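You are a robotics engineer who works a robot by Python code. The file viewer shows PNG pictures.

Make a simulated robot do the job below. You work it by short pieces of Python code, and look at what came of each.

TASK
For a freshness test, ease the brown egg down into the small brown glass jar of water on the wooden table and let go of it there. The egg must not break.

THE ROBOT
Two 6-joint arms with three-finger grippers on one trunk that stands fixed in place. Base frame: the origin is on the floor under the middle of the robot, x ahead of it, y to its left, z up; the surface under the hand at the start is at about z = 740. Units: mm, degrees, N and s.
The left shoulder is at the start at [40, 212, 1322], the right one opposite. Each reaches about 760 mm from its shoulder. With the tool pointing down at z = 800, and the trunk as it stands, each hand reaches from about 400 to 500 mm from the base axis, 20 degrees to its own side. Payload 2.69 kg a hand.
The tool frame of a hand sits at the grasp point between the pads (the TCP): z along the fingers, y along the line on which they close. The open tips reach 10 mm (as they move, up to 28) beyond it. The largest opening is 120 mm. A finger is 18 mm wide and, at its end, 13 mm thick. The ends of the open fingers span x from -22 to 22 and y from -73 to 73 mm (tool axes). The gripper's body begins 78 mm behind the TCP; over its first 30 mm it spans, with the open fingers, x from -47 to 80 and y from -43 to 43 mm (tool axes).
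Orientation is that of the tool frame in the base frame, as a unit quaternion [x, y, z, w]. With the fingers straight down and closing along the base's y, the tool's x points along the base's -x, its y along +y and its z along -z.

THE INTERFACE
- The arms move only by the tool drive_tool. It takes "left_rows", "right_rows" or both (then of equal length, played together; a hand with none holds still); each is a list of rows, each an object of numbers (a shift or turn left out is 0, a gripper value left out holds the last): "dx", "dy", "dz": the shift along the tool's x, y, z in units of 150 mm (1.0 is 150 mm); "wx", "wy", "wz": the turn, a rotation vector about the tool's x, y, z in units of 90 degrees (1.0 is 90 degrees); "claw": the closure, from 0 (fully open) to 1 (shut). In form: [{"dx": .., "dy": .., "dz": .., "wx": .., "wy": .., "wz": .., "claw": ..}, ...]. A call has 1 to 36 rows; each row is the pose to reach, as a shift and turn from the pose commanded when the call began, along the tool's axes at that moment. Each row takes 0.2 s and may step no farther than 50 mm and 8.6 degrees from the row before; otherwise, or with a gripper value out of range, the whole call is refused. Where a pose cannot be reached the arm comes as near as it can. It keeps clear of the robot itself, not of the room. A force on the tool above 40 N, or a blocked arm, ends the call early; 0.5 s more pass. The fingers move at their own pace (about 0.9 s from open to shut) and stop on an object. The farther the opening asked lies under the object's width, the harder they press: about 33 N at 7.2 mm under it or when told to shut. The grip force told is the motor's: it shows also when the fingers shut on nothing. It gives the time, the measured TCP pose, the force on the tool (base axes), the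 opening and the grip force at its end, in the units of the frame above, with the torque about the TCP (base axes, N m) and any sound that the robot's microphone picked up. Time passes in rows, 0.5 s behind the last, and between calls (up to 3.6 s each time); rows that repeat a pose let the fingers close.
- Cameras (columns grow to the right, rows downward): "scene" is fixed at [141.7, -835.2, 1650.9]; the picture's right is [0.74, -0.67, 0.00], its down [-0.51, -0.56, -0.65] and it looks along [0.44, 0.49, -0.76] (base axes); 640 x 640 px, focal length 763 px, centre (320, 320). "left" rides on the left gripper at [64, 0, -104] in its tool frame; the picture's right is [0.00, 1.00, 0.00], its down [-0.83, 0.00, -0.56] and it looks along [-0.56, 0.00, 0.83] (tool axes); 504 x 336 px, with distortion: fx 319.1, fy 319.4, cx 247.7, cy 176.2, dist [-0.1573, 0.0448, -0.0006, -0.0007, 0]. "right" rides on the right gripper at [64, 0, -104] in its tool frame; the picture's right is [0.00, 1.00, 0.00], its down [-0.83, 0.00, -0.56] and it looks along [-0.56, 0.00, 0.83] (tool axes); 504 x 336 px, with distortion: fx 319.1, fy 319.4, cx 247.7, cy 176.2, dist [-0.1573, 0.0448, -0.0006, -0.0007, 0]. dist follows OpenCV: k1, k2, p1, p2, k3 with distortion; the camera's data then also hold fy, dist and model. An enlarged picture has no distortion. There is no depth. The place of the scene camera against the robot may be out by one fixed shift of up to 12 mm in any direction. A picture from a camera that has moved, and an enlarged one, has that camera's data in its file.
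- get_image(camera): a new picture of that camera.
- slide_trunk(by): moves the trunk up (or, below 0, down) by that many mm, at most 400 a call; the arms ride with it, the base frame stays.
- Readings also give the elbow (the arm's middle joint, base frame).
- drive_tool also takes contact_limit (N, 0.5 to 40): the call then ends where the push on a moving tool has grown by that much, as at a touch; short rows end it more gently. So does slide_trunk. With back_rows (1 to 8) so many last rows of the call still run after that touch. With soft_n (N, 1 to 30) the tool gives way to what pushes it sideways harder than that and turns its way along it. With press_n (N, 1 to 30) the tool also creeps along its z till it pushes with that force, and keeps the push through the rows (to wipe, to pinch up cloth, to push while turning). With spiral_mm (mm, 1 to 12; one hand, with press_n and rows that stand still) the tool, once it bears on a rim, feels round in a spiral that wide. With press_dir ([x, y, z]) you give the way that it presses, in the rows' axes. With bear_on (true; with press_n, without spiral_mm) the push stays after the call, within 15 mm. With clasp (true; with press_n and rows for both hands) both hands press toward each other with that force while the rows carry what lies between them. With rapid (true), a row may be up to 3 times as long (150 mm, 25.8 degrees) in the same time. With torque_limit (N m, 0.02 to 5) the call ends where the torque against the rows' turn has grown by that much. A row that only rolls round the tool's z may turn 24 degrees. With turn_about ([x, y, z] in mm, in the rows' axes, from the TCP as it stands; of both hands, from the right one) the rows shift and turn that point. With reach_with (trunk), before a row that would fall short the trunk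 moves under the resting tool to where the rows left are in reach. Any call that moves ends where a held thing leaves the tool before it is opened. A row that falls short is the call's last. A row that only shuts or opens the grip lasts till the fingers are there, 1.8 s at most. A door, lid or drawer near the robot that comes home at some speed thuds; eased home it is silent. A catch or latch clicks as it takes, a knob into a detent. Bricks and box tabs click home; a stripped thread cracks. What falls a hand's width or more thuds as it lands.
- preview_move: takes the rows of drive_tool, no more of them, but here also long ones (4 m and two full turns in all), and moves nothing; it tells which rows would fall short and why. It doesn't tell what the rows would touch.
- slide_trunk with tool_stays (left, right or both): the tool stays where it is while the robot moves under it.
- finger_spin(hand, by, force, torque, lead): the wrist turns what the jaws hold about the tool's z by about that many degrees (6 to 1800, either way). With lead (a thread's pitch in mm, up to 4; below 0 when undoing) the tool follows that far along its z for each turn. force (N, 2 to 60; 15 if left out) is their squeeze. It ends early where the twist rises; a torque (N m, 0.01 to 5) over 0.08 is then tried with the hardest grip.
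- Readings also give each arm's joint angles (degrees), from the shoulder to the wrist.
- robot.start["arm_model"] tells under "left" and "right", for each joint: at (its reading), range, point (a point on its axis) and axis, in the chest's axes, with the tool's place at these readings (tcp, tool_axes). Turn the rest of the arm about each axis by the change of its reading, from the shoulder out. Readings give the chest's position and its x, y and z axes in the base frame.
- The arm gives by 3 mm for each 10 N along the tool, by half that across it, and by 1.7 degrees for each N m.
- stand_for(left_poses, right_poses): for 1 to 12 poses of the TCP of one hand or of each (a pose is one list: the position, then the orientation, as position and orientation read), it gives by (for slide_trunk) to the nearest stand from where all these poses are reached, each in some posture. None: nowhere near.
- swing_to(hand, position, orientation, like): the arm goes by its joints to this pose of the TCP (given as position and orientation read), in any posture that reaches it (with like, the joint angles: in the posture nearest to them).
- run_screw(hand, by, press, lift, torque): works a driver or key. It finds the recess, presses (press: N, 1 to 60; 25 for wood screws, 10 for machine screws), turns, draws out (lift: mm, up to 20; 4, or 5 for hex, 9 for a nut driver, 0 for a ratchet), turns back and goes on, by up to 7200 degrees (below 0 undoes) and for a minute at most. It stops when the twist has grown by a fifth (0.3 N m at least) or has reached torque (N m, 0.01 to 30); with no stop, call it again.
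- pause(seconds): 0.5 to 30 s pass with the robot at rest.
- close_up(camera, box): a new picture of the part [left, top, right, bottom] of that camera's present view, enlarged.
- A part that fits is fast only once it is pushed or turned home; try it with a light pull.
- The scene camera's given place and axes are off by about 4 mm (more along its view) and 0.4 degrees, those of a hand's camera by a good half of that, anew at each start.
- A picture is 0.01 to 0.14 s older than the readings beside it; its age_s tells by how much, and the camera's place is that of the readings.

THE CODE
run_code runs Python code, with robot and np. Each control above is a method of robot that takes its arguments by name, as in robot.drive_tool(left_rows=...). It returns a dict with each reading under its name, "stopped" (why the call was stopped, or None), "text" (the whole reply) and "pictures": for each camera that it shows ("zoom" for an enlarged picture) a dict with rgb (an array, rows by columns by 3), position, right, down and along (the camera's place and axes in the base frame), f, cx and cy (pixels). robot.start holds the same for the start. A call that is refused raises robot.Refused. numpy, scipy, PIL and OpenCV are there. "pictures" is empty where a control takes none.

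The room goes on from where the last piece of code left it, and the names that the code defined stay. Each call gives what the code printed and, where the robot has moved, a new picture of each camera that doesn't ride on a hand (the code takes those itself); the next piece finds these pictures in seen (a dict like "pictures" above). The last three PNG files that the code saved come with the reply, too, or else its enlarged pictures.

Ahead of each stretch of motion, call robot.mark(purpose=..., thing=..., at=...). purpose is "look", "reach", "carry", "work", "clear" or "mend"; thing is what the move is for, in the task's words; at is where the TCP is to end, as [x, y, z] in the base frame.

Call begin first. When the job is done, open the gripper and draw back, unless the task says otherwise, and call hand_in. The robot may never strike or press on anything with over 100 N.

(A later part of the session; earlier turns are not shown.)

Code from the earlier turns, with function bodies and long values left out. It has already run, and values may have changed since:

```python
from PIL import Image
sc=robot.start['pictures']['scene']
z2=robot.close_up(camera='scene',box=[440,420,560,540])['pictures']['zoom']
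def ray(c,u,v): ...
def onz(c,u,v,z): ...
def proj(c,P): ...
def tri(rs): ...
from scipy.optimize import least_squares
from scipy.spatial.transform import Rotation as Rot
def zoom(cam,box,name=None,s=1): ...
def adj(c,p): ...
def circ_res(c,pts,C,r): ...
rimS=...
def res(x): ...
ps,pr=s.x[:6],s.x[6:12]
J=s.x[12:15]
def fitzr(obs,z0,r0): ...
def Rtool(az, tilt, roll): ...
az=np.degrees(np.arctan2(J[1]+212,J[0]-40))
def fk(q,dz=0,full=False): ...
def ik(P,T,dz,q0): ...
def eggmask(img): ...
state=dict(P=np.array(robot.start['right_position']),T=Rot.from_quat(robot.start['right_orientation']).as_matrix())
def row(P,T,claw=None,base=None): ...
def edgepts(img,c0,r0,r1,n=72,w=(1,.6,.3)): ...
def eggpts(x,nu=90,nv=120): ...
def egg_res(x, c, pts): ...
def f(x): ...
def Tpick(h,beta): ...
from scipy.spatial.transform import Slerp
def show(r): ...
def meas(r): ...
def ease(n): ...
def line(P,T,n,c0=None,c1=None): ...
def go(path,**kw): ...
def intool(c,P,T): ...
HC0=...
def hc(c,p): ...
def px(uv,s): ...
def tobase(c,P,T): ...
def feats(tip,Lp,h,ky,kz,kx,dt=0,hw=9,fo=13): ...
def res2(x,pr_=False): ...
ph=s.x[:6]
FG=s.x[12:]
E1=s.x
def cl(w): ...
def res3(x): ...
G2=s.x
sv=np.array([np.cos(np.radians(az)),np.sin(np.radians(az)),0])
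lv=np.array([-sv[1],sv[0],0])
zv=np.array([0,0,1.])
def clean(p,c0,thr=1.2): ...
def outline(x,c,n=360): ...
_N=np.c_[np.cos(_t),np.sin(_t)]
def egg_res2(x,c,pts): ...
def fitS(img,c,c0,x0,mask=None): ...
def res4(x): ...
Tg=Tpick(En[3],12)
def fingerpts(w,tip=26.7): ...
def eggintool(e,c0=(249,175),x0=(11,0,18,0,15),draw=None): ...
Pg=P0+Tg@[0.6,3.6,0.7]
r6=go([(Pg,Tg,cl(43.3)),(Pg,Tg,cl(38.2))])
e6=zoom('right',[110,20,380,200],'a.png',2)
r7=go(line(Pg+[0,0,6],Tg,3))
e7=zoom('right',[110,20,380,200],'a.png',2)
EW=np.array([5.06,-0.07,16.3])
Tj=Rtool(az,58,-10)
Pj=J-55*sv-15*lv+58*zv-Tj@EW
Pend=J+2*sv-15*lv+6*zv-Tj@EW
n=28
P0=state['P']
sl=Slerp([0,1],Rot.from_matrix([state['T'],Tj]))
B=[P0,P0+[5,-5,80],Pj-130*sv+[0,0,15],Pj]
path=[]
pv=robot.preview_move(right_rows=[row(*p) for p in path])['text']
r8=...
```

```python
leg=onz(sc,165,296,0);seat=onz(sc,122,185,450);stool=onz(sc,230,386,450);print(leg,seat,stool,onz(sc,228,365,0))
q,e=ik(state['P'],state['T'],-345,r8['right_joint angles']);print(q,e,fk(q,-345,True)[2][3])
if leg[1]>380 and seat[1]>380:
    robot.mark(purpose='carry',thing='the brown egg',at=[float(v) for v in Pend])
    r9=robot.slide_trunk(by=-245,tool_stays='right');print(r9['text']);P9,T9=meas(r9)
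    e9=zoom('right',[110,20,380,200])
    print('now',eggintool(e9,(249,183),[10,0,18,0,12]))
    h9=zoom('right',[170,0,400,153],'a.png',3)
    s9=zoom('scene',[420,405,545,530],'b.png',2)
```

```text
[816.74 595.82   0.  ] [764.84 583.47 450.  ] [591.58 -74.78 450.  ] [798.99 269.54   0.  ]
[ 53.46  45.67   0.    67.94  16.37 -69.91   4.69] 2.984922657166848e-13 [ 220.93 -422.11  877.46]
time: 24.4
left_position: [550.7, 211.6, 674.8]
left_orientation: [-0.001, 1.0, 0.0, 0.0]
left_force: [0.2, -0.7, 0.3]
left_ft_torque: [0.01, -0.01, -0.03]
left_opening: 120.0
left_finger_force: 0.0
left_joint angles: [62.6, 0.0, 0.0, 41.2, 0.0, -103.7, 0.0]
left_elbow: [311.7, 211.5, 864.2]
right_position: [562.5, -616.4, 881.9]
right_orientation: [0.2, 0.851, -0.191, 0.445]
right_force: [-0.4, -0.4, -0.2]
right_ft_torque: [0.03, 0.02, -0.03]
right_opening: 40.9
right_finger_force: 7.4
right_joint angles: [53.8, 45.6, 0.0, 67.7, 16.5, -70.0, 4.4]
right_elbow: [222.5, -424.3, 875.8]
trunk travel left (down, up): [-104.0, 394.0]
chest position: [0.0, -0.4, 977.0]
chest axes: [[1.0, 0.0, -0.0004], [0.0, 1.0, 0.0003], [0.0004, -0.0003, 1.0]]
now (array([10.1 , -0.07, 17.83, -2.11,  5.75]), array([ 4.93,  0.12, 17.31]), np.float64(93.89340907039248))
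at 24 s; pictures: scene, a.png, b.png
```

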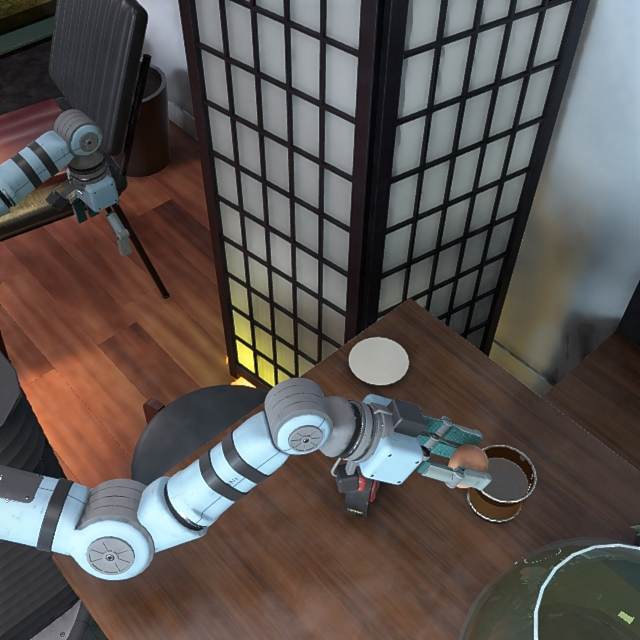

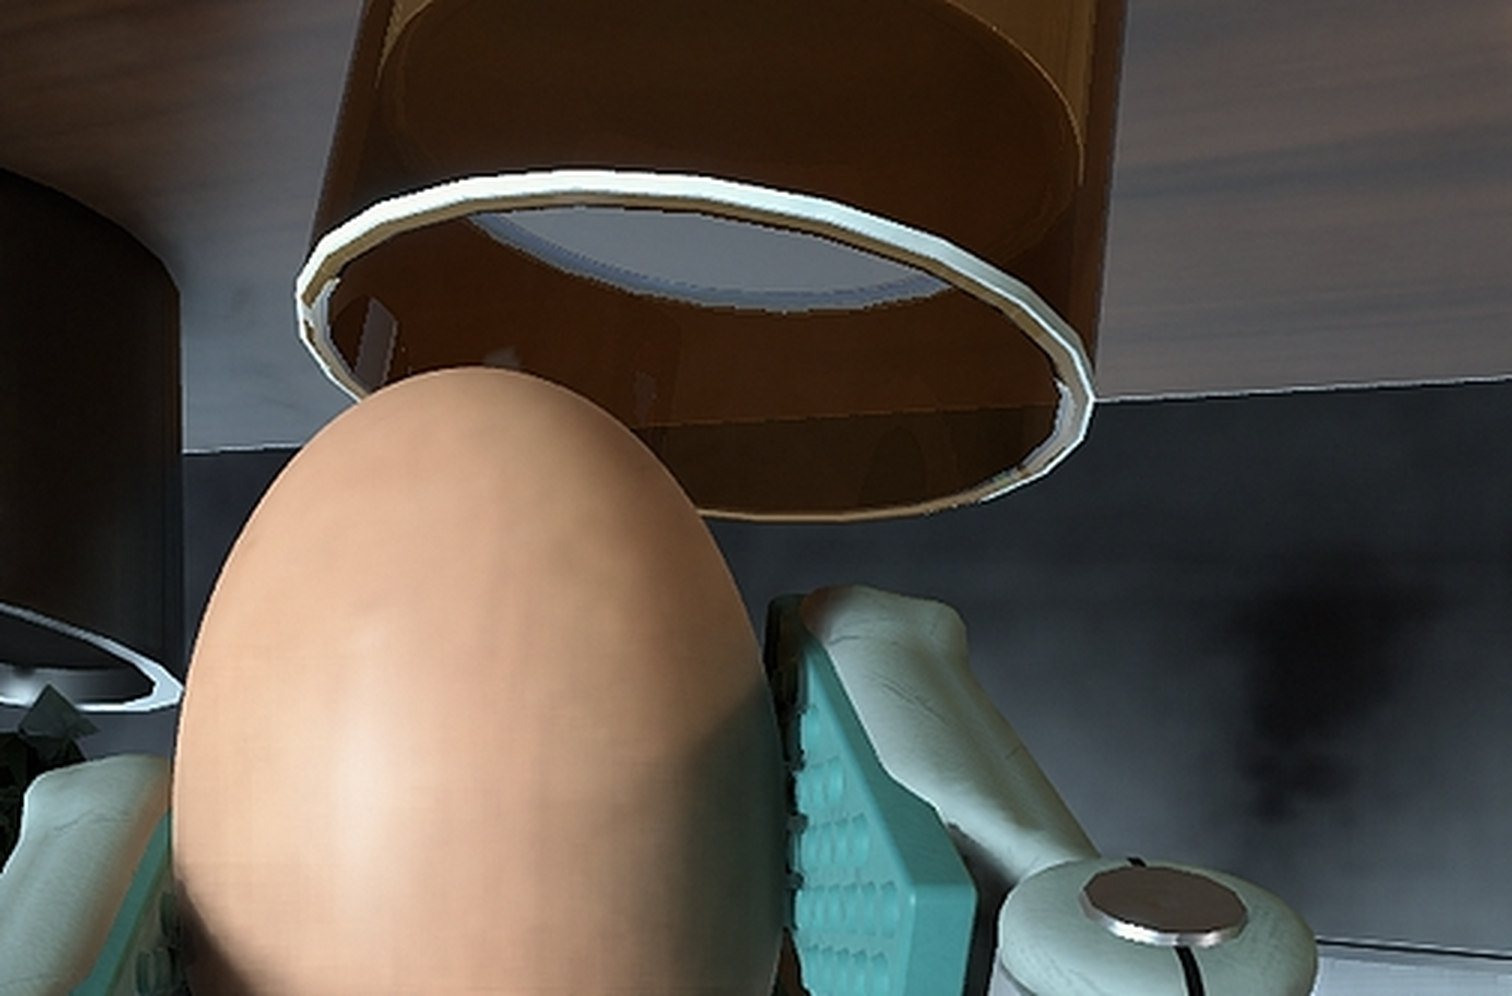

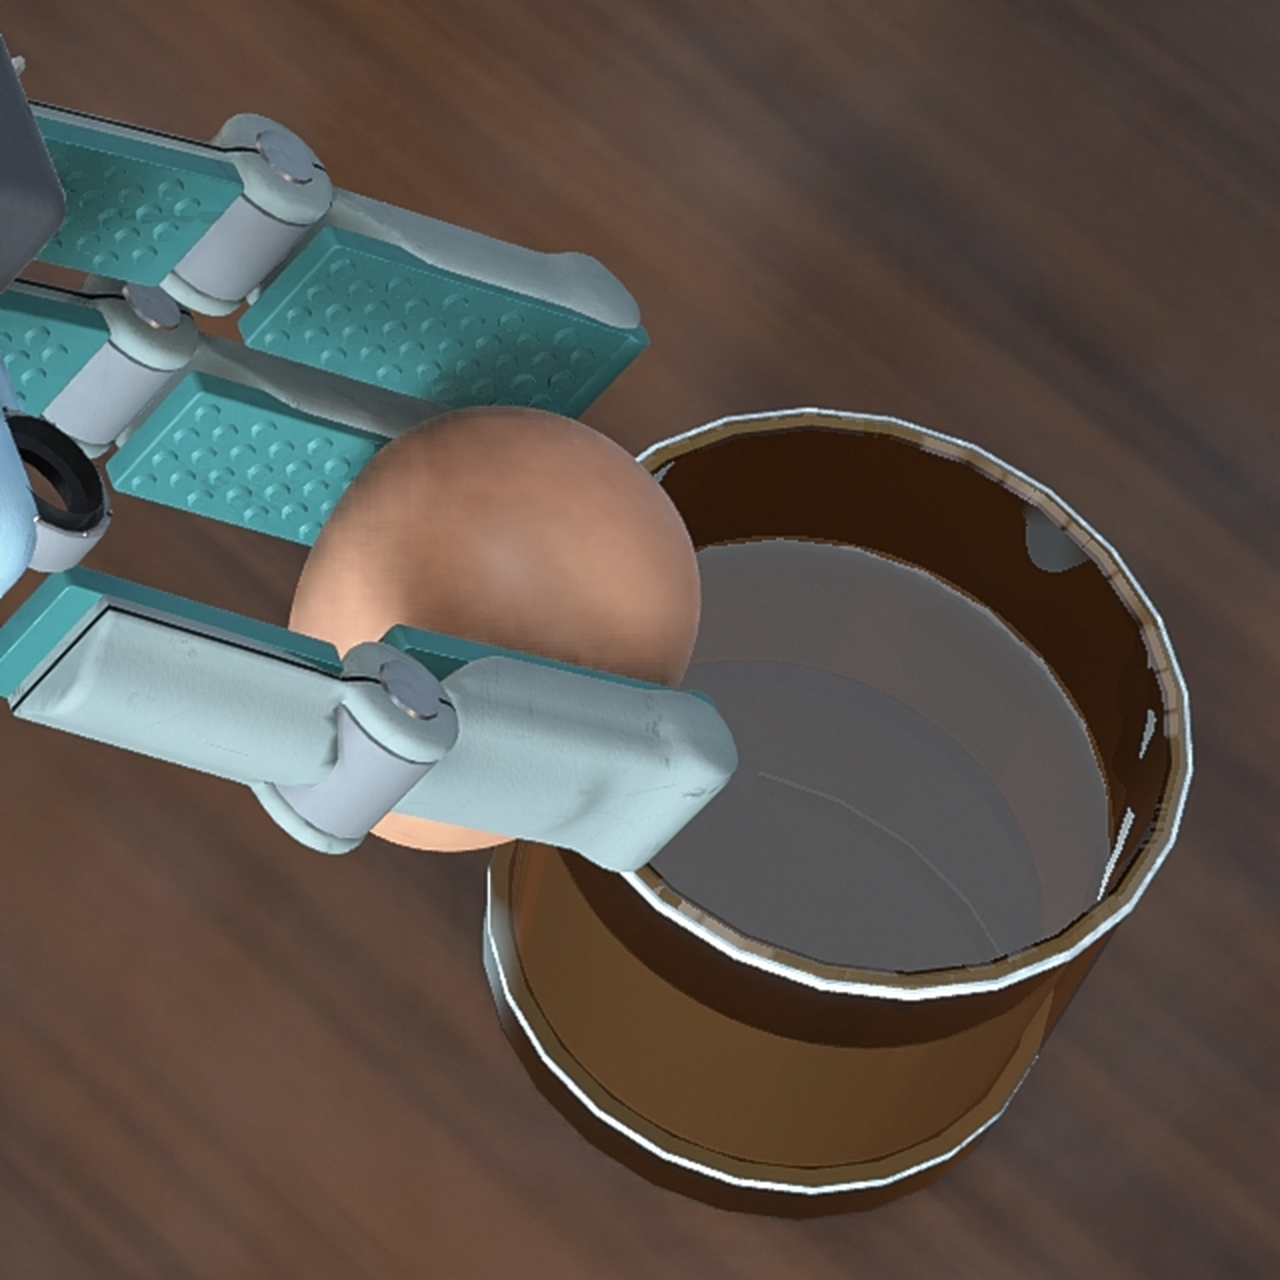

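```python
def feats2(w):
    h=G2[4]+(w-42.2)/2;F=feats(26.7,FG[1],h,FG[3],FG[4],FG[5],G2[5],FG[7]);ky=h+FG[3];kz=26.7-FG[4]
    F.update(k2=(-13-FG[5],ky,kz),k1u=(13-FG[5],ky,kz),ktu=(-FG[5],-ky,kz));return F
def jarfit(P,T,sz,oS,w,hz=None,rimH=None,sH=3):
    F=feats2(w);S=adj(sz,ps);A=adj(z2,ps)
    def f(x):
        sh=np.r_[x[4:7],0,0,0];o=list(x[4:7]/5)
        for k,uv in oS.items():
            oo,d=ray(adj(S,sh),*px(uv,2));v=P+T@np.array(F[k])-oo;o+=list((v-d*(v@d))/.3)
        o+=list(circ_res(adj(A,sh),rimS,x[:3],x[3]+.2)/.3)
        if hz is not None:
            c=tobase(hc(hz,ph),P,T);t=np.linspace(0,2*np.pi,360)
            h=(proj(c,x[:3]+x[3]*np.c_[np.cos(t),np.sin(t),0*t])@_N.T).max(0)
            o+=list((px(rimH,sH)@_N.T-h).max(1)*170/c['f']/.3)
        return np.array(o)
    s=least_squares(f,np.r_[J,40.3,0,0,0]);return s.x,s.cost
oS9=dict(tm22=(650,341),rm22=(332,248),rm4=(243,340),r4=(195,393),r22=(110,488),k2=(286,155),k1u=(153,304),ktu=(411,689))
rimH9=np.array([(590,169),(480,174),(385,200),(322,238),(296,283),(297,330),(330,378),(705,178),(820,202),(930,236),(1015,283),(1072,332),(1096,385),(1088,432),(1050,472),(990,500),(915,517),(825,523),(735,521)])
x,c=jarfit(P9,T9,s9,oS9,40.5,h9,rimH9);print(x,c);J9=x[:3]
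cH=tobase(hc(h9,ph),P9,T9)
inner=px([(580,207),(470,217),(700,213),(820,235),(915,268),(1000,318),(1050,365),(1058,410),(1030,455),(975,487),(900,506),(820,513),(730,510),(330,300),(345,262),(395,232)],3)
print(circ_res(cH,inner,J9+[0,0,.3],0))
print('water',[ (z,circ_res(cH,px([(780,312),(650,292),(540,256),(900,301)],3),np.r_[J9[:2],J9[2]-z],0)) for z in (22,24,26)])
print('egg rel',[(P9+T9@EW-J9)@v for v in(sv,lv,zv)],state['P']-P9,np.degrees(Rot.from_matrix(T9@state['T'].T).as_rotvec()))
```

```text
[ 626.92 -644.74  809.82   40.25    3.76   -0.95   -1.43] 46.90854686481242
[35.7  35.76 35.91 36.17 36.11 35.91 36.6  36.68 37.13 38.03 38.75 39.16 39.15 36.24 36.84 36.71]
water [(22, array([34.95, 33.63, 33.48, 34.66])), (24, array([39.57, 38.31, 37.58, 38.52])), (26, array([44.21, 43.  , 41.79, 42.52]))]
egg rel [np.float64(-57.4512758283559), np.float64(-16.510547031613797), np.float64(59.22340027830239)] [-0.98  0.61  0.31] [0.02 0.03 0.08]
at 24 s; pictures: none, as the robot has not moved
```

```python
JR=np.r_[J9[:2],810.5];Bm=np.stack([sv,lv,zv],1)
# egg as a chain of spheres about its widest section
u=np.cos(np.linspace(0,np.pi,400));prof=np.c_[u*E1[5]+5.2,E1[6]*np.sqrt(1-u*u)*(1+E1[7]*u+E1[8]*u*u)]
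ca=np.linspace(-1.5,20,22);cr=np.array([np.hypot(prof[:,0]-c,prof[:,1]).min() for c in ca])-0.3
def sd_wall(p):
    r=np.hypot(p[:,0],p[:,1]);a=np.array([38.6,-1.6]);b=np.array([33.9,-62]);q=np.c_[r,p[:,2]]-a
    t=np.clip(q@(b-a)/((b-a)@(b-a)),0,1);d=q-np.outer(t,b-a);L=np.linalg.norm(d,axis=1)
    n=np.c_[d[:,0]*p[:,0]/np.maximum(r,1e-6),d[:,0]*p[:,1]/np.maximum(r,1e-6),d[:,1]]/L[:,None]
    return L-1.65,n
def fpts(w,tip=26.7):
    g=w/2;out={}
    for nm,x0,sg in(('thumb',0,-1),('f1',13,1)):
        o=[]
        for z in np.arange(0,46.1,1):
            ln=1.7*z/46
            o+=[(x0+8.9,sg*(g+ln+y),tip-z) for y in(0,2,4,6)]+[(x0+7.5,sg*(g+ln+10),tip-z),(x0+5.5,sg*(g+13+4*z/46),tip-z)]
        for z in np.arange(0,12,1): o+=[(x0+9,sg*(g+y),tip-z) for y in np.arange(0,13.1,1)]
        for t in np.linspace(0,2*np.pi,36):
            o+=[(x0+xx,sg*(g+12.7+rr*np.cos(t)),tip-50.2+rr*np.sin(t)) for xx,rr in((9,7.8),(10.2,6),(10.5,3))]
        out[nm]=np.array(o)
    return out
def clear(Pl,Tl,w,ew=EW,ea=np.array([np.cos(.2),0,np.sin(.2)])):
    o={k:round(float(sd_wall(v@Tl.T+Pl)[0].min()),1) for k,v in fpts(w).items()}
    o['egg']=round(float((sd_wall((ew+np.outer(ca,ea))@Tl.T+Pl)[0]-cr).min()),1);return o
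def local(th,rho,s,l,z,dpsi=0):
    Tl=Rtool(dpsi,th,-rho);return np.array([s,l,z])-Tl@EW,Tl
def world(Pl,Tl): return JR+Bm@Pl,Bm@Tl
q9=np.array(r9['right_joint angles']);print('model-reading',fk(q9,-345)[0]-P9)
for th in(57,58,59,60):
  for rho in(8,12,16):
    for s_ in(-3,1):
      for z in np.arange(20,-5,-.5):
        c=clear(*local(th,rho,s_,-15.5,z-.5),40.5)
        if min(c['thumb'],c['f1'])<1.2:break
      Pl,Tl=local(th,rho,s_,-15.5,z);q,e=ik(*world(Pl,Tl),-345,[70,38,0,30,8,-45,-5])
      print(th,rho,s_,z,clear(Pl,Tl,40.5),'corner',Pl+Tl@[21.8,20.25,26.7],'elbow',q[3].round(1),round(e,1))
```

```text
model-reading [-0.32  1.03  1.22]
57 8 -3 8.0 {'thumb': 1.6, 'f1': 4.6, 'egg': -0.7} corner [ -4.85   2.29 -13.94] elbow 25.8 0.0
57 8 1 8.0 {'thumb': 1.5, 'f1': 6.6, 'egg': 0.3} corner [ -0.85   2.29 -13.94] elbow 12.0 0.1
57 12 -3 6.5 {'thumb': 1.4, 'f1': 1.6, 'egg': -1.4} corner [ -5.5    0.9  -16.44] elbow 25.8 0.0
57 12 1 6.5 {'thumb': 1.3, 'f1': 3.6, 'egg': -0.4} corner [ -1.5    0.9  -16.44] elbow 12.0 0.2
57 16 -3 8.5 {'thumb': 4.6, 'f1': 1.5, 'egg': -2.0} corner [ -6.09  -0.58 -15.36] elbow 26.0 0.0
57 16 1 6.0 {'thumb': 1.9, 'f1': 1.4, 'egg': -1.1} corner [ -2.09  -0.58 -17.86] elbow 12.0 0.1
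58 8 -3 7.5 {'thumb': 1.3, 'f1': 3.7, 'egg': -0.7} corner [ -4.46   2.29 -14.47] elbow 29.2 0.0
58 8 1 7.5 {'thumb': 1.2, 'f1': 5.8, 'egg': 0.2} corner [ -0.46   2.29 -14.47] elbow 21.8 0.0
58 12 -3 6.5 {'thumb': 1.6, 'f1': 1.2, 'egg': -1.4} corner [ -5.1    0.9  -16.48] elbow 29.1 0.0
58 12 1 6.5 {'thumb': 1.4, 'f1': 3.1, 'egg': -0.4} corner [ -1.1    0.9  -16.48] elbow 21.8 0.0
58 16 -3 9.0 {'thumb': 5.2, 'f1': 1.5, 'egg': -1.8} corner [ -5.68  -0.58 -14.91] elbow 29.4 0.0
58 16 1 6.5 {'thumb': 2.6, 'f1': 1.3, 'egg': -1.0} corner [ -1.68  -0.58 -17.41] elbow 21.9 0.0
59 8 -3 7.5 {'thumb': 1.4, 'f1': 3.3, 'egg': -0.6} corner [ -4.08   2.29 -14.49] elbow 31.9 0.0
59 8 1 7.5 {'thumb': 1.3, 'f1': 5.3, 'egg': 0.2} corner [ -0.08   2.29 -14.49] elbow 26.0 0.0
59 12 -3 7.0 {'thumb': 2.2, 'f1': 1.2, 'egg': -1.3} corner [ -4.69   0.9  -16.01] elbow 31.9 0.0
59 12 1 6.5 {'thumb': 1.6, 'f1': 2.7, 'egg': -0.4} corner [ -0.69   0.9  -16.51] elbow 26.0 0.0
59 16 -3 9.0 {'thumb': 5.4, 'f1': 1.2, 'egg': -1.8} corner [ -5.26  -0.58 -14.95] elbow 32.1 0.0
59 16 1 7.0 {'thumb': 3.2, 'f1': 1.3, 'egg': -1.0} corner [ -1.26  -0.58 -16.95] elbow 26.1 0.0
60 8 -3 7.5 {'thumb': 1.5, 'f1': 2.9, 'egg': -0.6} corner [ -3.7    2.29 -14.51] elbow 34.2 0.0
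60 8 1 7.5 {'thumb': 1.4, 'f1': 4.8, 'egg': 0.2} corner [  0.3    2.29 -14.51] elbow 29.1 0.0
60 12 -3 7.5 {'thumb': 2.8, 'f1': 1.3, 'egg': -1.2} corner [ -4.29   0.9  -15.54] elbow 34.2 0.0
60 12 1 6.0 {'thumb': 1.2, 'f1': 1.8, 'egg': -0.4} corner [ -0.29   0.9  -17.04] elbow 29.0 0.0
60 16 -3 9.5 {'thumb': 6.0, 'f1': 1.2, 'egg': -1.7} corner [ -4.84  -0.58 -14.49] elbow 34.4 0.0
60 16 1 7.5 {'thumb': 3.9, 'f1': 1.2, 'egg': -0.9} corner [ -0.84  -0.58 -16.49] elbow 29.2 0.0
at 24 s; pictures: none, as the robot has not moved
```

```python
import time
def sd_box(p,lo,hi):
    d=p-np.clip(p,lo,hi);L=np.linalg.norm(d,axis=1)+1e-9;return L,d/L[:,None]
def cross(a,b): return np.array([a[1]*b[2]-a[2]*b[1],a[2]*b[0]-a[0]*b[2],a[0]*b[1]-a[1]*b[0]])
def sim(Pl,Tl,move,mu_w=.4,mu_p=1.,water=True,Tend=2.6,log=False):
    dt=5e-4;m=.06;I=m*215;com=3.6
    a=Tl@np.array([np.cos(.2),0,np.sin(.2)]);X=Pl+Tl@EW+com*a;V=np.zeros(3);W=np.zeros(3);last=None;vw=0;Fm=0;Fl=np.zeros(2)
    for i in range(int(Tend/dt)):
        t=i*dt;dP,w=move(t);dP2,w2=move(t+dt);vf=(dP2-dP)/dt;g=w/2
        S=X+np.outer(ca-com,a);St=(S-Pl-dP)@Tl
        F=np.array([0,0,-9810*m]);M=np.zeros(3);Fj=np.zeros(2)
        low=(S[:,2]-cr).min();top=(S[:,2]+cr).max()
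        if low<-59.5: return dict(v=round(-V[2]/1000,2),t=round(t,2),free=last,vwall=round(vw/1000,2),Fjar=round(Fm/1000,2))
        if water:
            h=np.clip((-23.5-low)/(top-low),0,1);fr=3*h*h-2*h**3;F[2]+=9810*m*fr/1.08;F-=V*np.linalg.norm(V)*3.7e-4*min(1,2*h)
        for nm in('wall','f1','th'):
            if nm=='wall': d,n=sd_wall(S);mu=mu_w;vo=0
            elif nm=='f1': d,n=sd_box(St,[-21.8,g,-20],[21.8,g+12,26.7]);mu=mu_p;vo=vf
            else: d,n=sd_box(St,[-8.8,-g-12,-20],[8.8,-g,26.7]);mu=mu_p;vo=vf
            k=np.argmin(d-cr);pen=cr[k]-d[k]
            if pen>0:
                nn=n[k] if nm=='wall' else Tl@n[k];rr=S[k]-nn*cr[k]-X;v=V+cross(W,rr)-vo;vn=v@nn
                N=max(0,6000*pen-25*vn);vt=v-vn*nn;L=np.linalg.norm(vt)+1e-9;f=N*nn-vt/L*min(mu*N,22*L)
                F+=f;M+=cross(rr,f)
                if nm=='f1': last=(round(t,2),round(low,1))
                if nm=='wall': vw=max(vw,-vn);Fj=f[:2]
        Fl+=(Fj-Fl)*.02;Fm=max(Fm,np.hypot(*Fl))
        M-=W*8;V+=F/m*dt;W+=M/I*dt;X=X+V*dt;a=a+cross(W,a)*dt;a/=np.linalg.norm(a)
        if log and i%200==0: print(round(t,1),X-com*a,round(low,1),a)
    return dict(stuck=round(low,1))
def mv(d,w1=45.5,t0=.3,t1=2.0):
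    d=np.array(d,float)
    return lambda t:(d*np.clip((t-t0)/(t1-t0),0,1),min(w1,42.5+100*t))
t_=time.time()
print(sim(*local(60,12,2,-15,6.5),mv([0,7,0]),log=True),time.time()-t_)
for th,rho,s_,l_,z in((60,12,2,-15,6.5),(60,12,2,-13.5,6.5),(60,12,-1,-14.5,7),(61,12,5,-14.7,6.5),(60,16,3,-14.7,6.5),(60,16,3,-13.2,6.5),(60,8,2,-15.5,7.5)):
    print(th,rho,s_,l_,z,clear(*local(th,rho,s_,l_,z),40.5),sim(*local(th,rho,s_,l_,z),mv([0,7,0])),sim(*local(th,rho,s_,l_,z),mv([0,7,0]),water=False))
print('plain drop',sim(*local(58,0,0,0,10),mv([0,0,0],60)),sim(*local(58,0,0,0,10),mv([0,0,0],60),water=False))
```

```text
0.0 [  2.  -15.    6.5] -25.3 [-0.31 -0.2  -0.93]
0.1 [  2.31 -15.43  -4.92] -36.8 [-0.35 -0.05 -0.94]
0.2 [  2.59 -15.37  -4.96] -36.6 [-0.38 -0.07 -0.92]
0.3 [  2.55 -15.35  -4.95] -36.6 [-0.37 -0.08 -0.92]
0.4 [  2.27 -15.17  -5.2 ] -37.2 [-0.32 -0.08 -0.94]
0.5 [  2.31 -15.02  -6.1 ] -38.1 [-0.32 -0.07 -0.94]
0.6 [  2.33 -14.97  -7.51] -39.6 [-0.32 -0.05 -0.95]
0.7 [  1.87 -14.94  -8.85] -41.4 [-0.24 -0.02 -0.97]
0.8 [  1.13 -14.93 -10.31] -43.3 [-0.09  0.02 -1.  ]
0.9 [  0.45 -14.85 -12.07] -45.0 [ 0.08  0.07 -0.99]
1.0 [  0.1  -14.67 -14.21] -46.8 [ 0.2   0.13 -0.97]
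1.1 [  0.11 -14.35 -17.04] -49.5 [ 0.15  0.21 -0.97]
{'v': np.float64(0.26), 't': 1.19, 'free': (1.15, np.float64(-51.7)), 'vwall': np.float64(0.03), 'Fjar': np.float64(1.96)} 0.30938076972961426
60 12 2 -15 6.5 {'thumb': 1.7, 'f1': 2.4, 'egg': 0.2} {'v': np.float64(0.26), 't': 1.19, 'free': (1.15, np.float64(-51.7)), 'vwall': np.float64(0.03), 'Fjar': np.float64(1.96)} {'v': np.float64(0.39), 't': 1.11, 'free': (1.08, np.float64(-52.9)), 'vwall': np.float64(0.03), 'Fjar': np.float64(2.16)}
60 12 2 -13.5 6.5 {'thumb': 2.0, 'f1': 2.2, 'egg': 1.7} {'v': np.float64(0.27), 't': 0.8, 'free': (0.75, np.float64(-51.8)), 'vwall': np.float64(0.12), 'Fjar': np.float64(2.2)} {'v': np.float64(0.4), 't': 0.71, 'free': (0.69, np.float64(-53.2)), 'vwall': np.float64(0.13), 'Fjar': np.float64(2.61)}
60 12 -1 -14.5 7 {'thumb': 2.5, 'f1': 1.5, 'egg': 0.3} {'v': np.float64(0.27), 't': 0.98, 'free': (0.93, np.float64(-51.3)), 'vwall': np.float64(0.04), 'Fjar': np.float64(1.75)} {'v': np.float64(0.41), 't': 0.91, 'free': (0.88, np.float64(-52.5)), 'vwall': np.float64(0.04), 'Fjar': np.float64(1.89)}
61 12 5 -14.7 6.5 {'thumb': 1.8, 'f1': 1.2, 'egg': 0.2} {'v': np.float64(0.28), 't': 1.12, 'free': (1.07, np.float64(-50.9)), 'vwall': np.float64(0.02), 'Fjar': np.float64(1.82)} {'v': np.float64(0.43), 't': 1.03, 'free': (1.01, np.float64(-51.9)), 'vwall': np.float64(0.02), 'Fjar': np.float64(1.99)}
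60 16 3 -14.7 6.5 {'thumb': 2.9, 'f1': 0.6, 'egg': -0.1} {'v': np.float64(0.25), 't': 1.52, 'free': (1.48, np.float64(-52.7)), 'vwall': np.float64(0.03), 'Fjar': np.float64(1.79)} {'v': np.float64(0.36), 't': 1.42, 'free': (1.4, np.float64(-54.0)), 'vwall': np.float64(0.03), 'Fjar': np.float64(1.89)}
60 16 3 -13.2 6.5 {'thumb': 3.3, 'f1': 0.8, 'egg': 1.4} {'v': np.float64(0.25), 't': 1.15, 'free': (1.1, np.float64(-52.7)), 'vwall': np.float64(0.13), 'Fjar': np.float64(1.84)} {'v': np.float64(0.36), 't': 1.06, 'free': (1.04, np.float64(-54.1)), 'vwall': np.float64(0.14), 'Fjar': np.float64(2.02)}
60 8 2 -15.5 7.5 {'thumb': 1.4, 'f1': 5.0, 'egg': 0.3} {'v': np.float64(0.31), 't': 0.91, 'free': (0.85, np.float64(-48.8)), 'vwall': np.float64(0.03), 'Fjar': np.float64(2.12)} {'v': np.float64(0.47), 't': 0.84, 'free': (0.81, np.float64(-49.8)), 'vwall': np.float64(0.03), 'Fjar': np.float64(2.39)}
plain drop {'v': np.float64(0.67), 't': 0.09, 'free': None, 'vwall': 0.0, 'Fjar': 0.0} {'v': np.float64(0.86), 't': 0.09, 'free': None, 'vwall': 0.0, 'Fjar': 0.0}
at 24 s; pictures: none, as the robot has not moved
```

```python
for th,rho,s_,z in((59.5,12,2,6.5),(59.5,14,2,6.5),(59.5,14,3,6.5),(59.5,14,1,6.5)):
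    Pl,Tl=local(th,rho,s_,-14.8,z)
    print(th,rho,s_,[clear(Pl+[0,d,0],Tl,42.5)['f1'] for d in(0,2,4,6,8,10)],[clear(Pl+[0,d,0],Tl,42.5)['thumb'] for d in(0,4,8)],ik(*world(Pl,Tl),-345,[70,38,0,30,8,-45,-5])[0][3])
Pw,Tw=world(*local(59.5,13,2,-14.8,6.5))
cam=np.array([np.array([64,0,-104.5])+a_*HC0['along']+b_*HC0['down']+c_*HC0['right'] for a_ in(2,-26) for b_ in(-14,14) for c_ in(-14,14)])
print(cam@Tw.T+Pw);print(np.array([[30,y,-78] for y in(-43,43)])@Tw.T+Pw)
offj=state['P']-P9
Pl0=Bm.T@(P9-JR);Tl0=Bm.T@state['T'];E0=Pl0+Tl0@EW;Tl1=local(59.5,13,0,0,0)[1]
Bz=[E0,np.array([-18,-13,57.]),np.array([2,-11,50.]),np.array([2,-12,16.])];sl=Slerp([0,1],Rot.from_matrix([Tl0,Tl1]));path=[]
for u in ease(11):
    e=(1-u)**3*Bz[0]+3*u*(1-u)**2*Bz[1]+3*u*u*(1-u)*Bz[2]+u**3*Bz[3];Tl=sl(u).as_matrix();Pl=e-Tl@EW
    Pw,Tw=world(Pl,Tl);path.append((Pw+offj*0.5*(2-u),Tw,None));print(e,clear(Pl,Tl,40.5))
print(robot.preview_move(right_rows=[row(*p) for p in path])['text'])
```

```text
59.5 12 2 [2.3, 1.7, 1.0, 0.3, -0.5, -1.3] [1.7, 2.4, 3.1] 25.97575495529939
59.5 14 2 [1.3, 0.8, 0.2, -0.5, -1.1, -1.5] [2.3, 3.1, 3.9] 26.01559677695021
59.5 14 3 [1.6, 1.2, 0.6, -0.0, -0.8, -1.5] [2.3, 3.0, 3.8] 24.11923745483647
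59.5 14 1 [0.9, 0.4, -0.3, -0.9, -1.5, -1.4] [2.4, 3.2, 4.0] 27.685439264890988
[[ 498.93 -604.68  817.9 ]
 [ 512.6  -580.85  812.47]
 [ 500.49 -599.33  845.34]
 [ 514.16 -575.5   839.91]
 [ 474.54 -590.98  816.62]
 [ 488.21 -567.15  811.19]
 [ 476.11 -585.63  844.06]
 [ 489.78 -561.8   838.63]]
[[ 520.22 -643.15  852.24]
 [ 562.21 -569.97  835.57]]
[-54.72 -16.28  58.43] {'thumb': 56.3, 'f1': 39.4, 'egg': 33.2}
[-47.58 -15.64  58.  ] {'thumb': 54.1, 'f1': 36.0, 'egg': 29.9}
[-37.79 -14.76  57.02] {'thumb': 51.8, 'f1': 32.5, 'egg': 26.2}
[-27.17 -13.8   55.09] {'thumb': 49.6, 'f1': 30.4, 'egg': 23.4}
[-17.26 -12.93  51.75] {'thumb': 46.5, 'f1': 29.1, 'egg': 21.4}
[ -9.15 -12.26  46.68] {'thumb': 41.8, 'f1': 27.3, 'egg': 19.1}
[ -3.4  -11.87  39.92] {'thumb': 35.3, 'f1': 24.1, 'egg': 15.5}
[  0.   -11.74  32.05] {'thumb': 27.6, 'f1': 20.3, 'egg': 11.1}
[  1.54 -11.81  24.29] {'thumb': 19.9, 'f1': 16.2, 'egg': 7.2}
[  1.97 -11.93  18.33] {'thumb': 14.1, 'f1': 11.4, 'egg': 5.0}
[  2. -12.  16.] {'thumb': 11.8, 'f1': 9.5, 'egg': 4.3}
every row is in reach
at 24 s; pictures: scene
```

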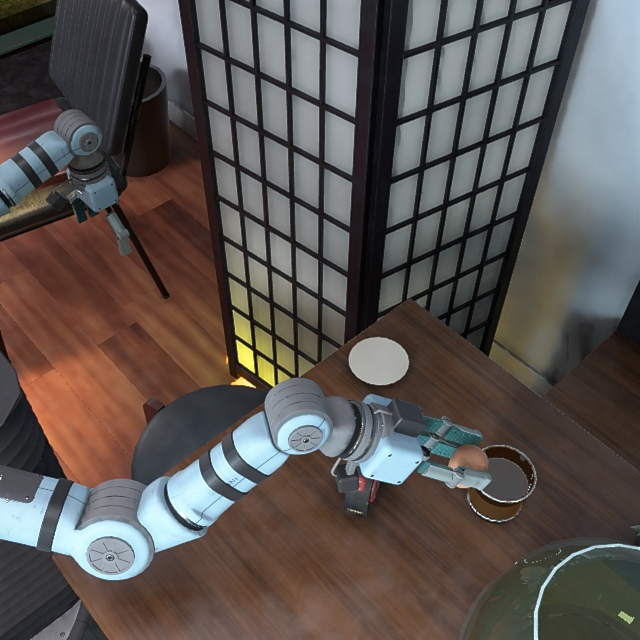

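```python
Pend=world(*local(59.5,13,2,-14.8,6.5))[0]
robot.mark(purpose='carry',thing='the brown egg',at=[float(v) for v in Pend])
r10=go(path);P10,T10=meas(r10);print(state['P'],'egg',Bm.T@(P10+T10@EW-JR))
e10=zoom('right',[110,20,380,200])
print('now',eggintool(e10,(249,183),[10,0,18,0,12]))
h10=zoom('right',[150,20,400,186],'a.png',3)
s10=zoom('scene',[435,415,550,530],'b.png',2)
```

```text
stopped: None t 27.1
  right_position [613.2, -646.8, 838.3]
  right_orientation [0.18, 0.851, -0.206, 0.449]
  right_force [0.0, -0.7, -0.3]
  right_ft_torque [0.01, -0.02, 0.01]
  right_opening 40.9
  right_finger_force 8.2
  right_joint angles [71.2, 38.3, 0.0, 27.1, 8.8, -42.7, -9.4]
  right_elbow [266.2, -394.1, 929.7]
  chest position [0.0, -0.4, 977.1]
[ 612.33 -647.42  839.16] egg [  1.68 -11.02  15.22]
now (array([ 10.6 ,   0.24,  12.36,  -1.  , -28.26]), array([ 6.02,  0.32, 14.82]), np.float64(182.69294775211452))
at 27 s; pictures: scene, a.png, b.png
```

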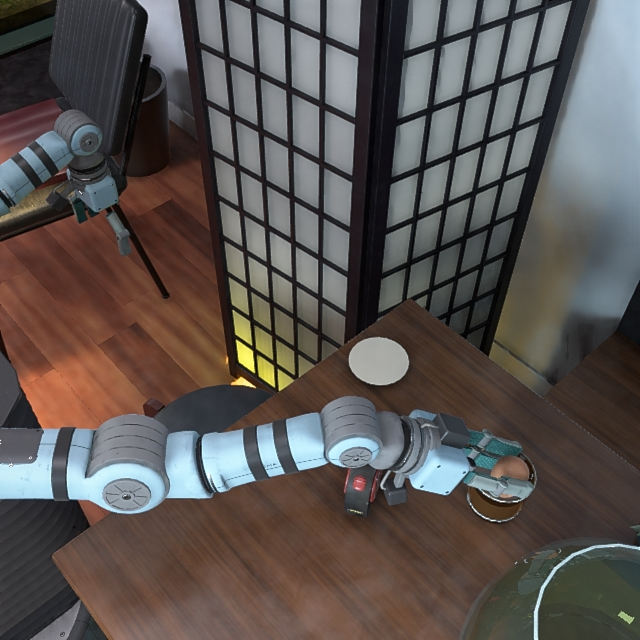

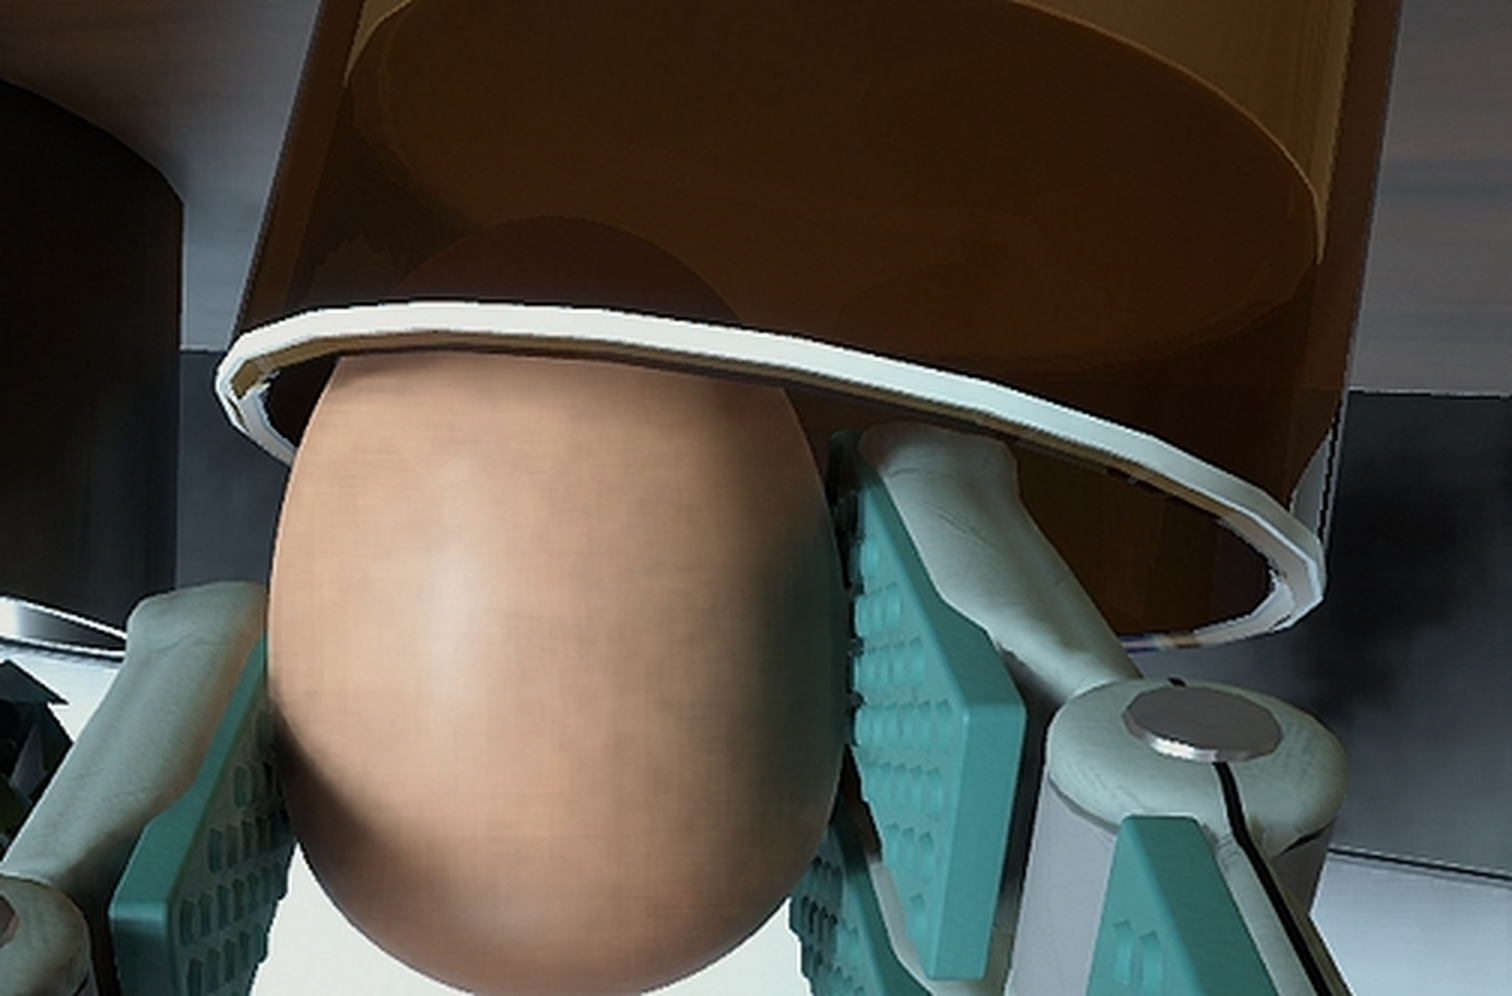

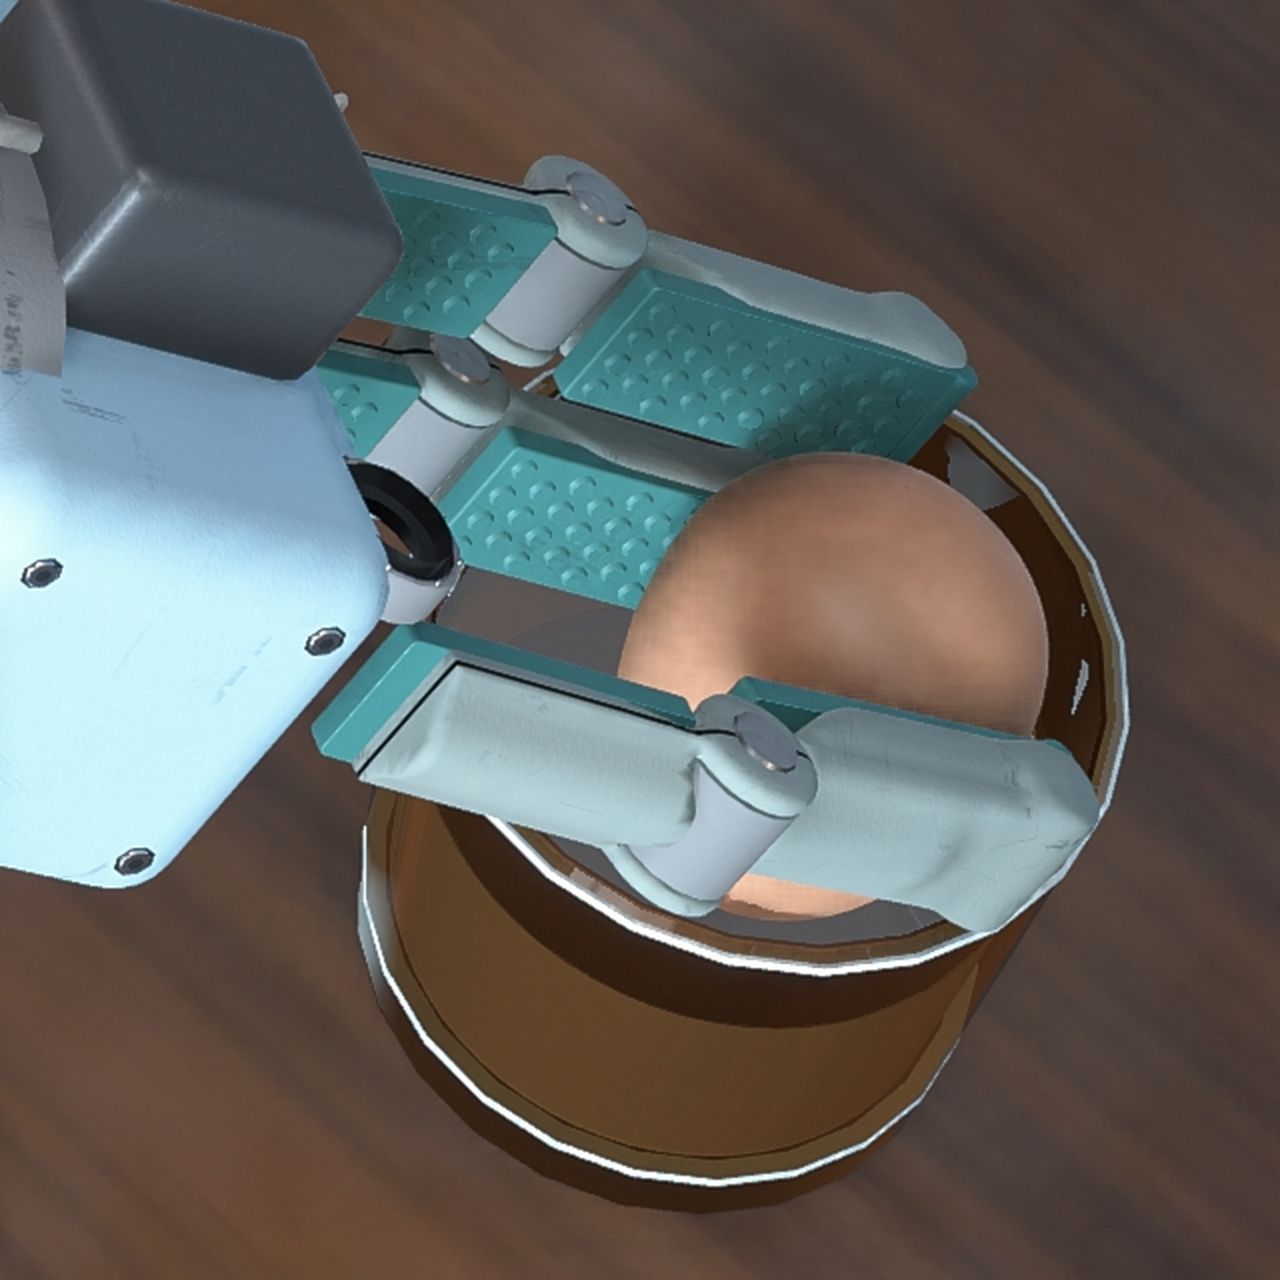

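```python
def jarfit2(P,T,sz,oS,w,hz,rimH,innH,rimS_=None,sH=3):
    F=feats2(w);S=adj(sz,ps);A=adj(z2,ps)
    c=tobase(hc(hz,ph),P,T);t=np.linspace(0,2*np.pi,720);ring=np.c_[np.cos(t),np.sin(t),0*t]
    def f(x):
        sh=np.r_[x[5:8],0,0,0];o=list(x[5:8]/5)
        for k,uv in oS.items():
            oo,d=ray(adj(S,sh),*px(uv,2));v=P+T@np.array(F[k])-oo;o+=list((v-d*(v@d))/.3)
        if rimS_ is None: o+=list(circ_res(adj(A,sh),rimS,x[:3]-[0,0,1],x[3]+.2)/.3)
        else: o+=list(circ_res(adj(S,sh),px(rimS_,2),x[:3]-[0,0,1],x[3]+.2)/.3)
        h=(proj(c,x[:3]+np.r_[(x[3]-1.0)*ring,x[3]*ring-[0,0,1.3]])@_N.T).max(0)
        o+=list((px(rimH,sH)@_N.T-h).max(1)*130/c['f']/.25)
        h=(proj(c,x[:3]+x[4]*ring)@_N.T).max(0)
        o+=list((px(innH,sH)@_N.T-h).max(1)*130/c['f']/.25)
        return np.array(o)
    s=least_squares(f,np.r_[JR,40.3,37,0,0,0]);return s.x,s.cost
oS10=dict(tm22=(977,378),rm22=(653,287),rm4=(557,390),r4=(510,445),k2=(596,197),k1u=(461,358),ktu=(765,740))
rimH10=[(440,299),(320,309),(240,335),(214,375),(230,422),(285,462),(570,306),(700,322),(850,349),(1010,389),(1155,436),(1262,490),(1318,543),(1326,591),(1290,627),(1220,646)]
innH10=[(440,350),(600,358),(790,386),(1000,437),(1110,472),(1230,523),(266,402),(1273,580)]
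x,c=jarfit2(P10,T10,s10,oS10,40.5,h10,rimH10,innH10);print(x,c);J10=x[:3]
eggH=px([(560,215),(480,228),(420,265),(650,238),(720,290),(322,390),(290,470),(273,560),(268,640),(276,740),(300,850),(350,935),(420,983),(700,975),(780,915),(800,420),(828,500),(843,590),(847,670)],3)
s=least_squares(lambda x:egg_res2(np.r_[x,E1[5:]],hc(h10,ph),eggH)/.15,[10,0,18,0,12],loss='soft_l1');print(s.x,s.x[:3]-5.2*eggpts(np.r_[s.x,E1[5:]])[2])
Pl=Bm.T@(P10-J10);Tl=Bm.T@T10;print('egg',Pl+Tl@EW,clear(Pl,Tl,40.5))
zz=zoom('scene',[335,440,445,550],'a.png',1)
```

```text
[ 627.52 -644.39  810.11   40.34   36.7     2.75   -1.25    0.64] 31.606654556241878
[10.28 -0.14 17.   -0.92 14.15] [ 5.24 -0.06 15.73]
egg [  1.4  -11.65  15.62] {'thumb': 11.4, 'f1': 9.0, 'egg': 4.5}
at 27 s; pictures: a.png
```

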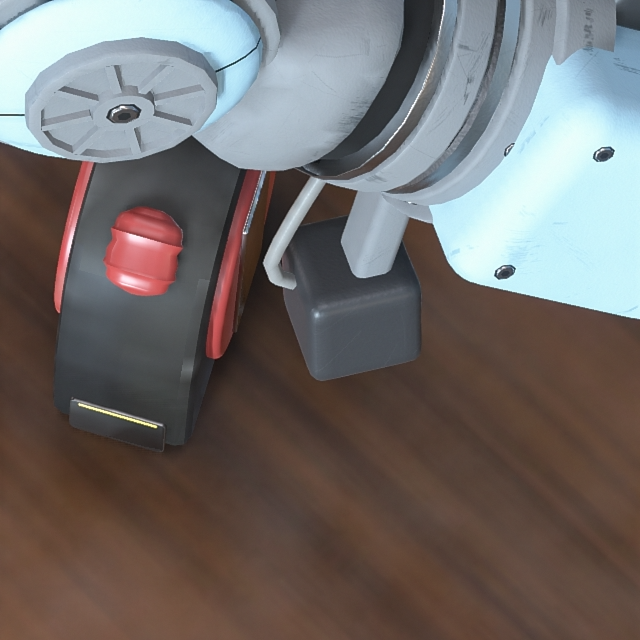

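```python
JR=J10.copy()
Pt=state['P']+Bm@np.array([1.1,-2.6,-8.8])
robot.mark(purpose='carry',thing='the brown egg',at=[float(v) for v in Pt])
r11=go(line(Pt,state['T'],6),contact_limit=2.5);P11,T11=meas(r11);print(state['P'],'egg',Bm.T@(P11+T11@EW-JR))
h11=zoom('right',[150,20,400,186],'a.png',3)
s11=zoom('scene',[435,415,550,530],'b.png',2)
```

```text
stopped: None t 28.6
  right_position [612.2, -649.3, 828.8]
  right_orientation [0.176, 0.85, -0.206, 0.452]
  right_force [0.0, 0.3, -0.6]
  right_ft_torque [0.06, 0.0, 0.01]
  right_opening 40.9
  right_finger_force 7.5
  right_joint angles [70.4, 38.6, 0.0, 25.9, 10.4, -40.4, -10.6]
  right_elbow [266.1, -393.5, 923.6]
  chest position [0.0, -0.3, 977.1]
[ 611.67 -650.16  830.36] egg [  2.18 -14.19   6.19]
at 29 s; pictures: scene, a.png, b.png
```

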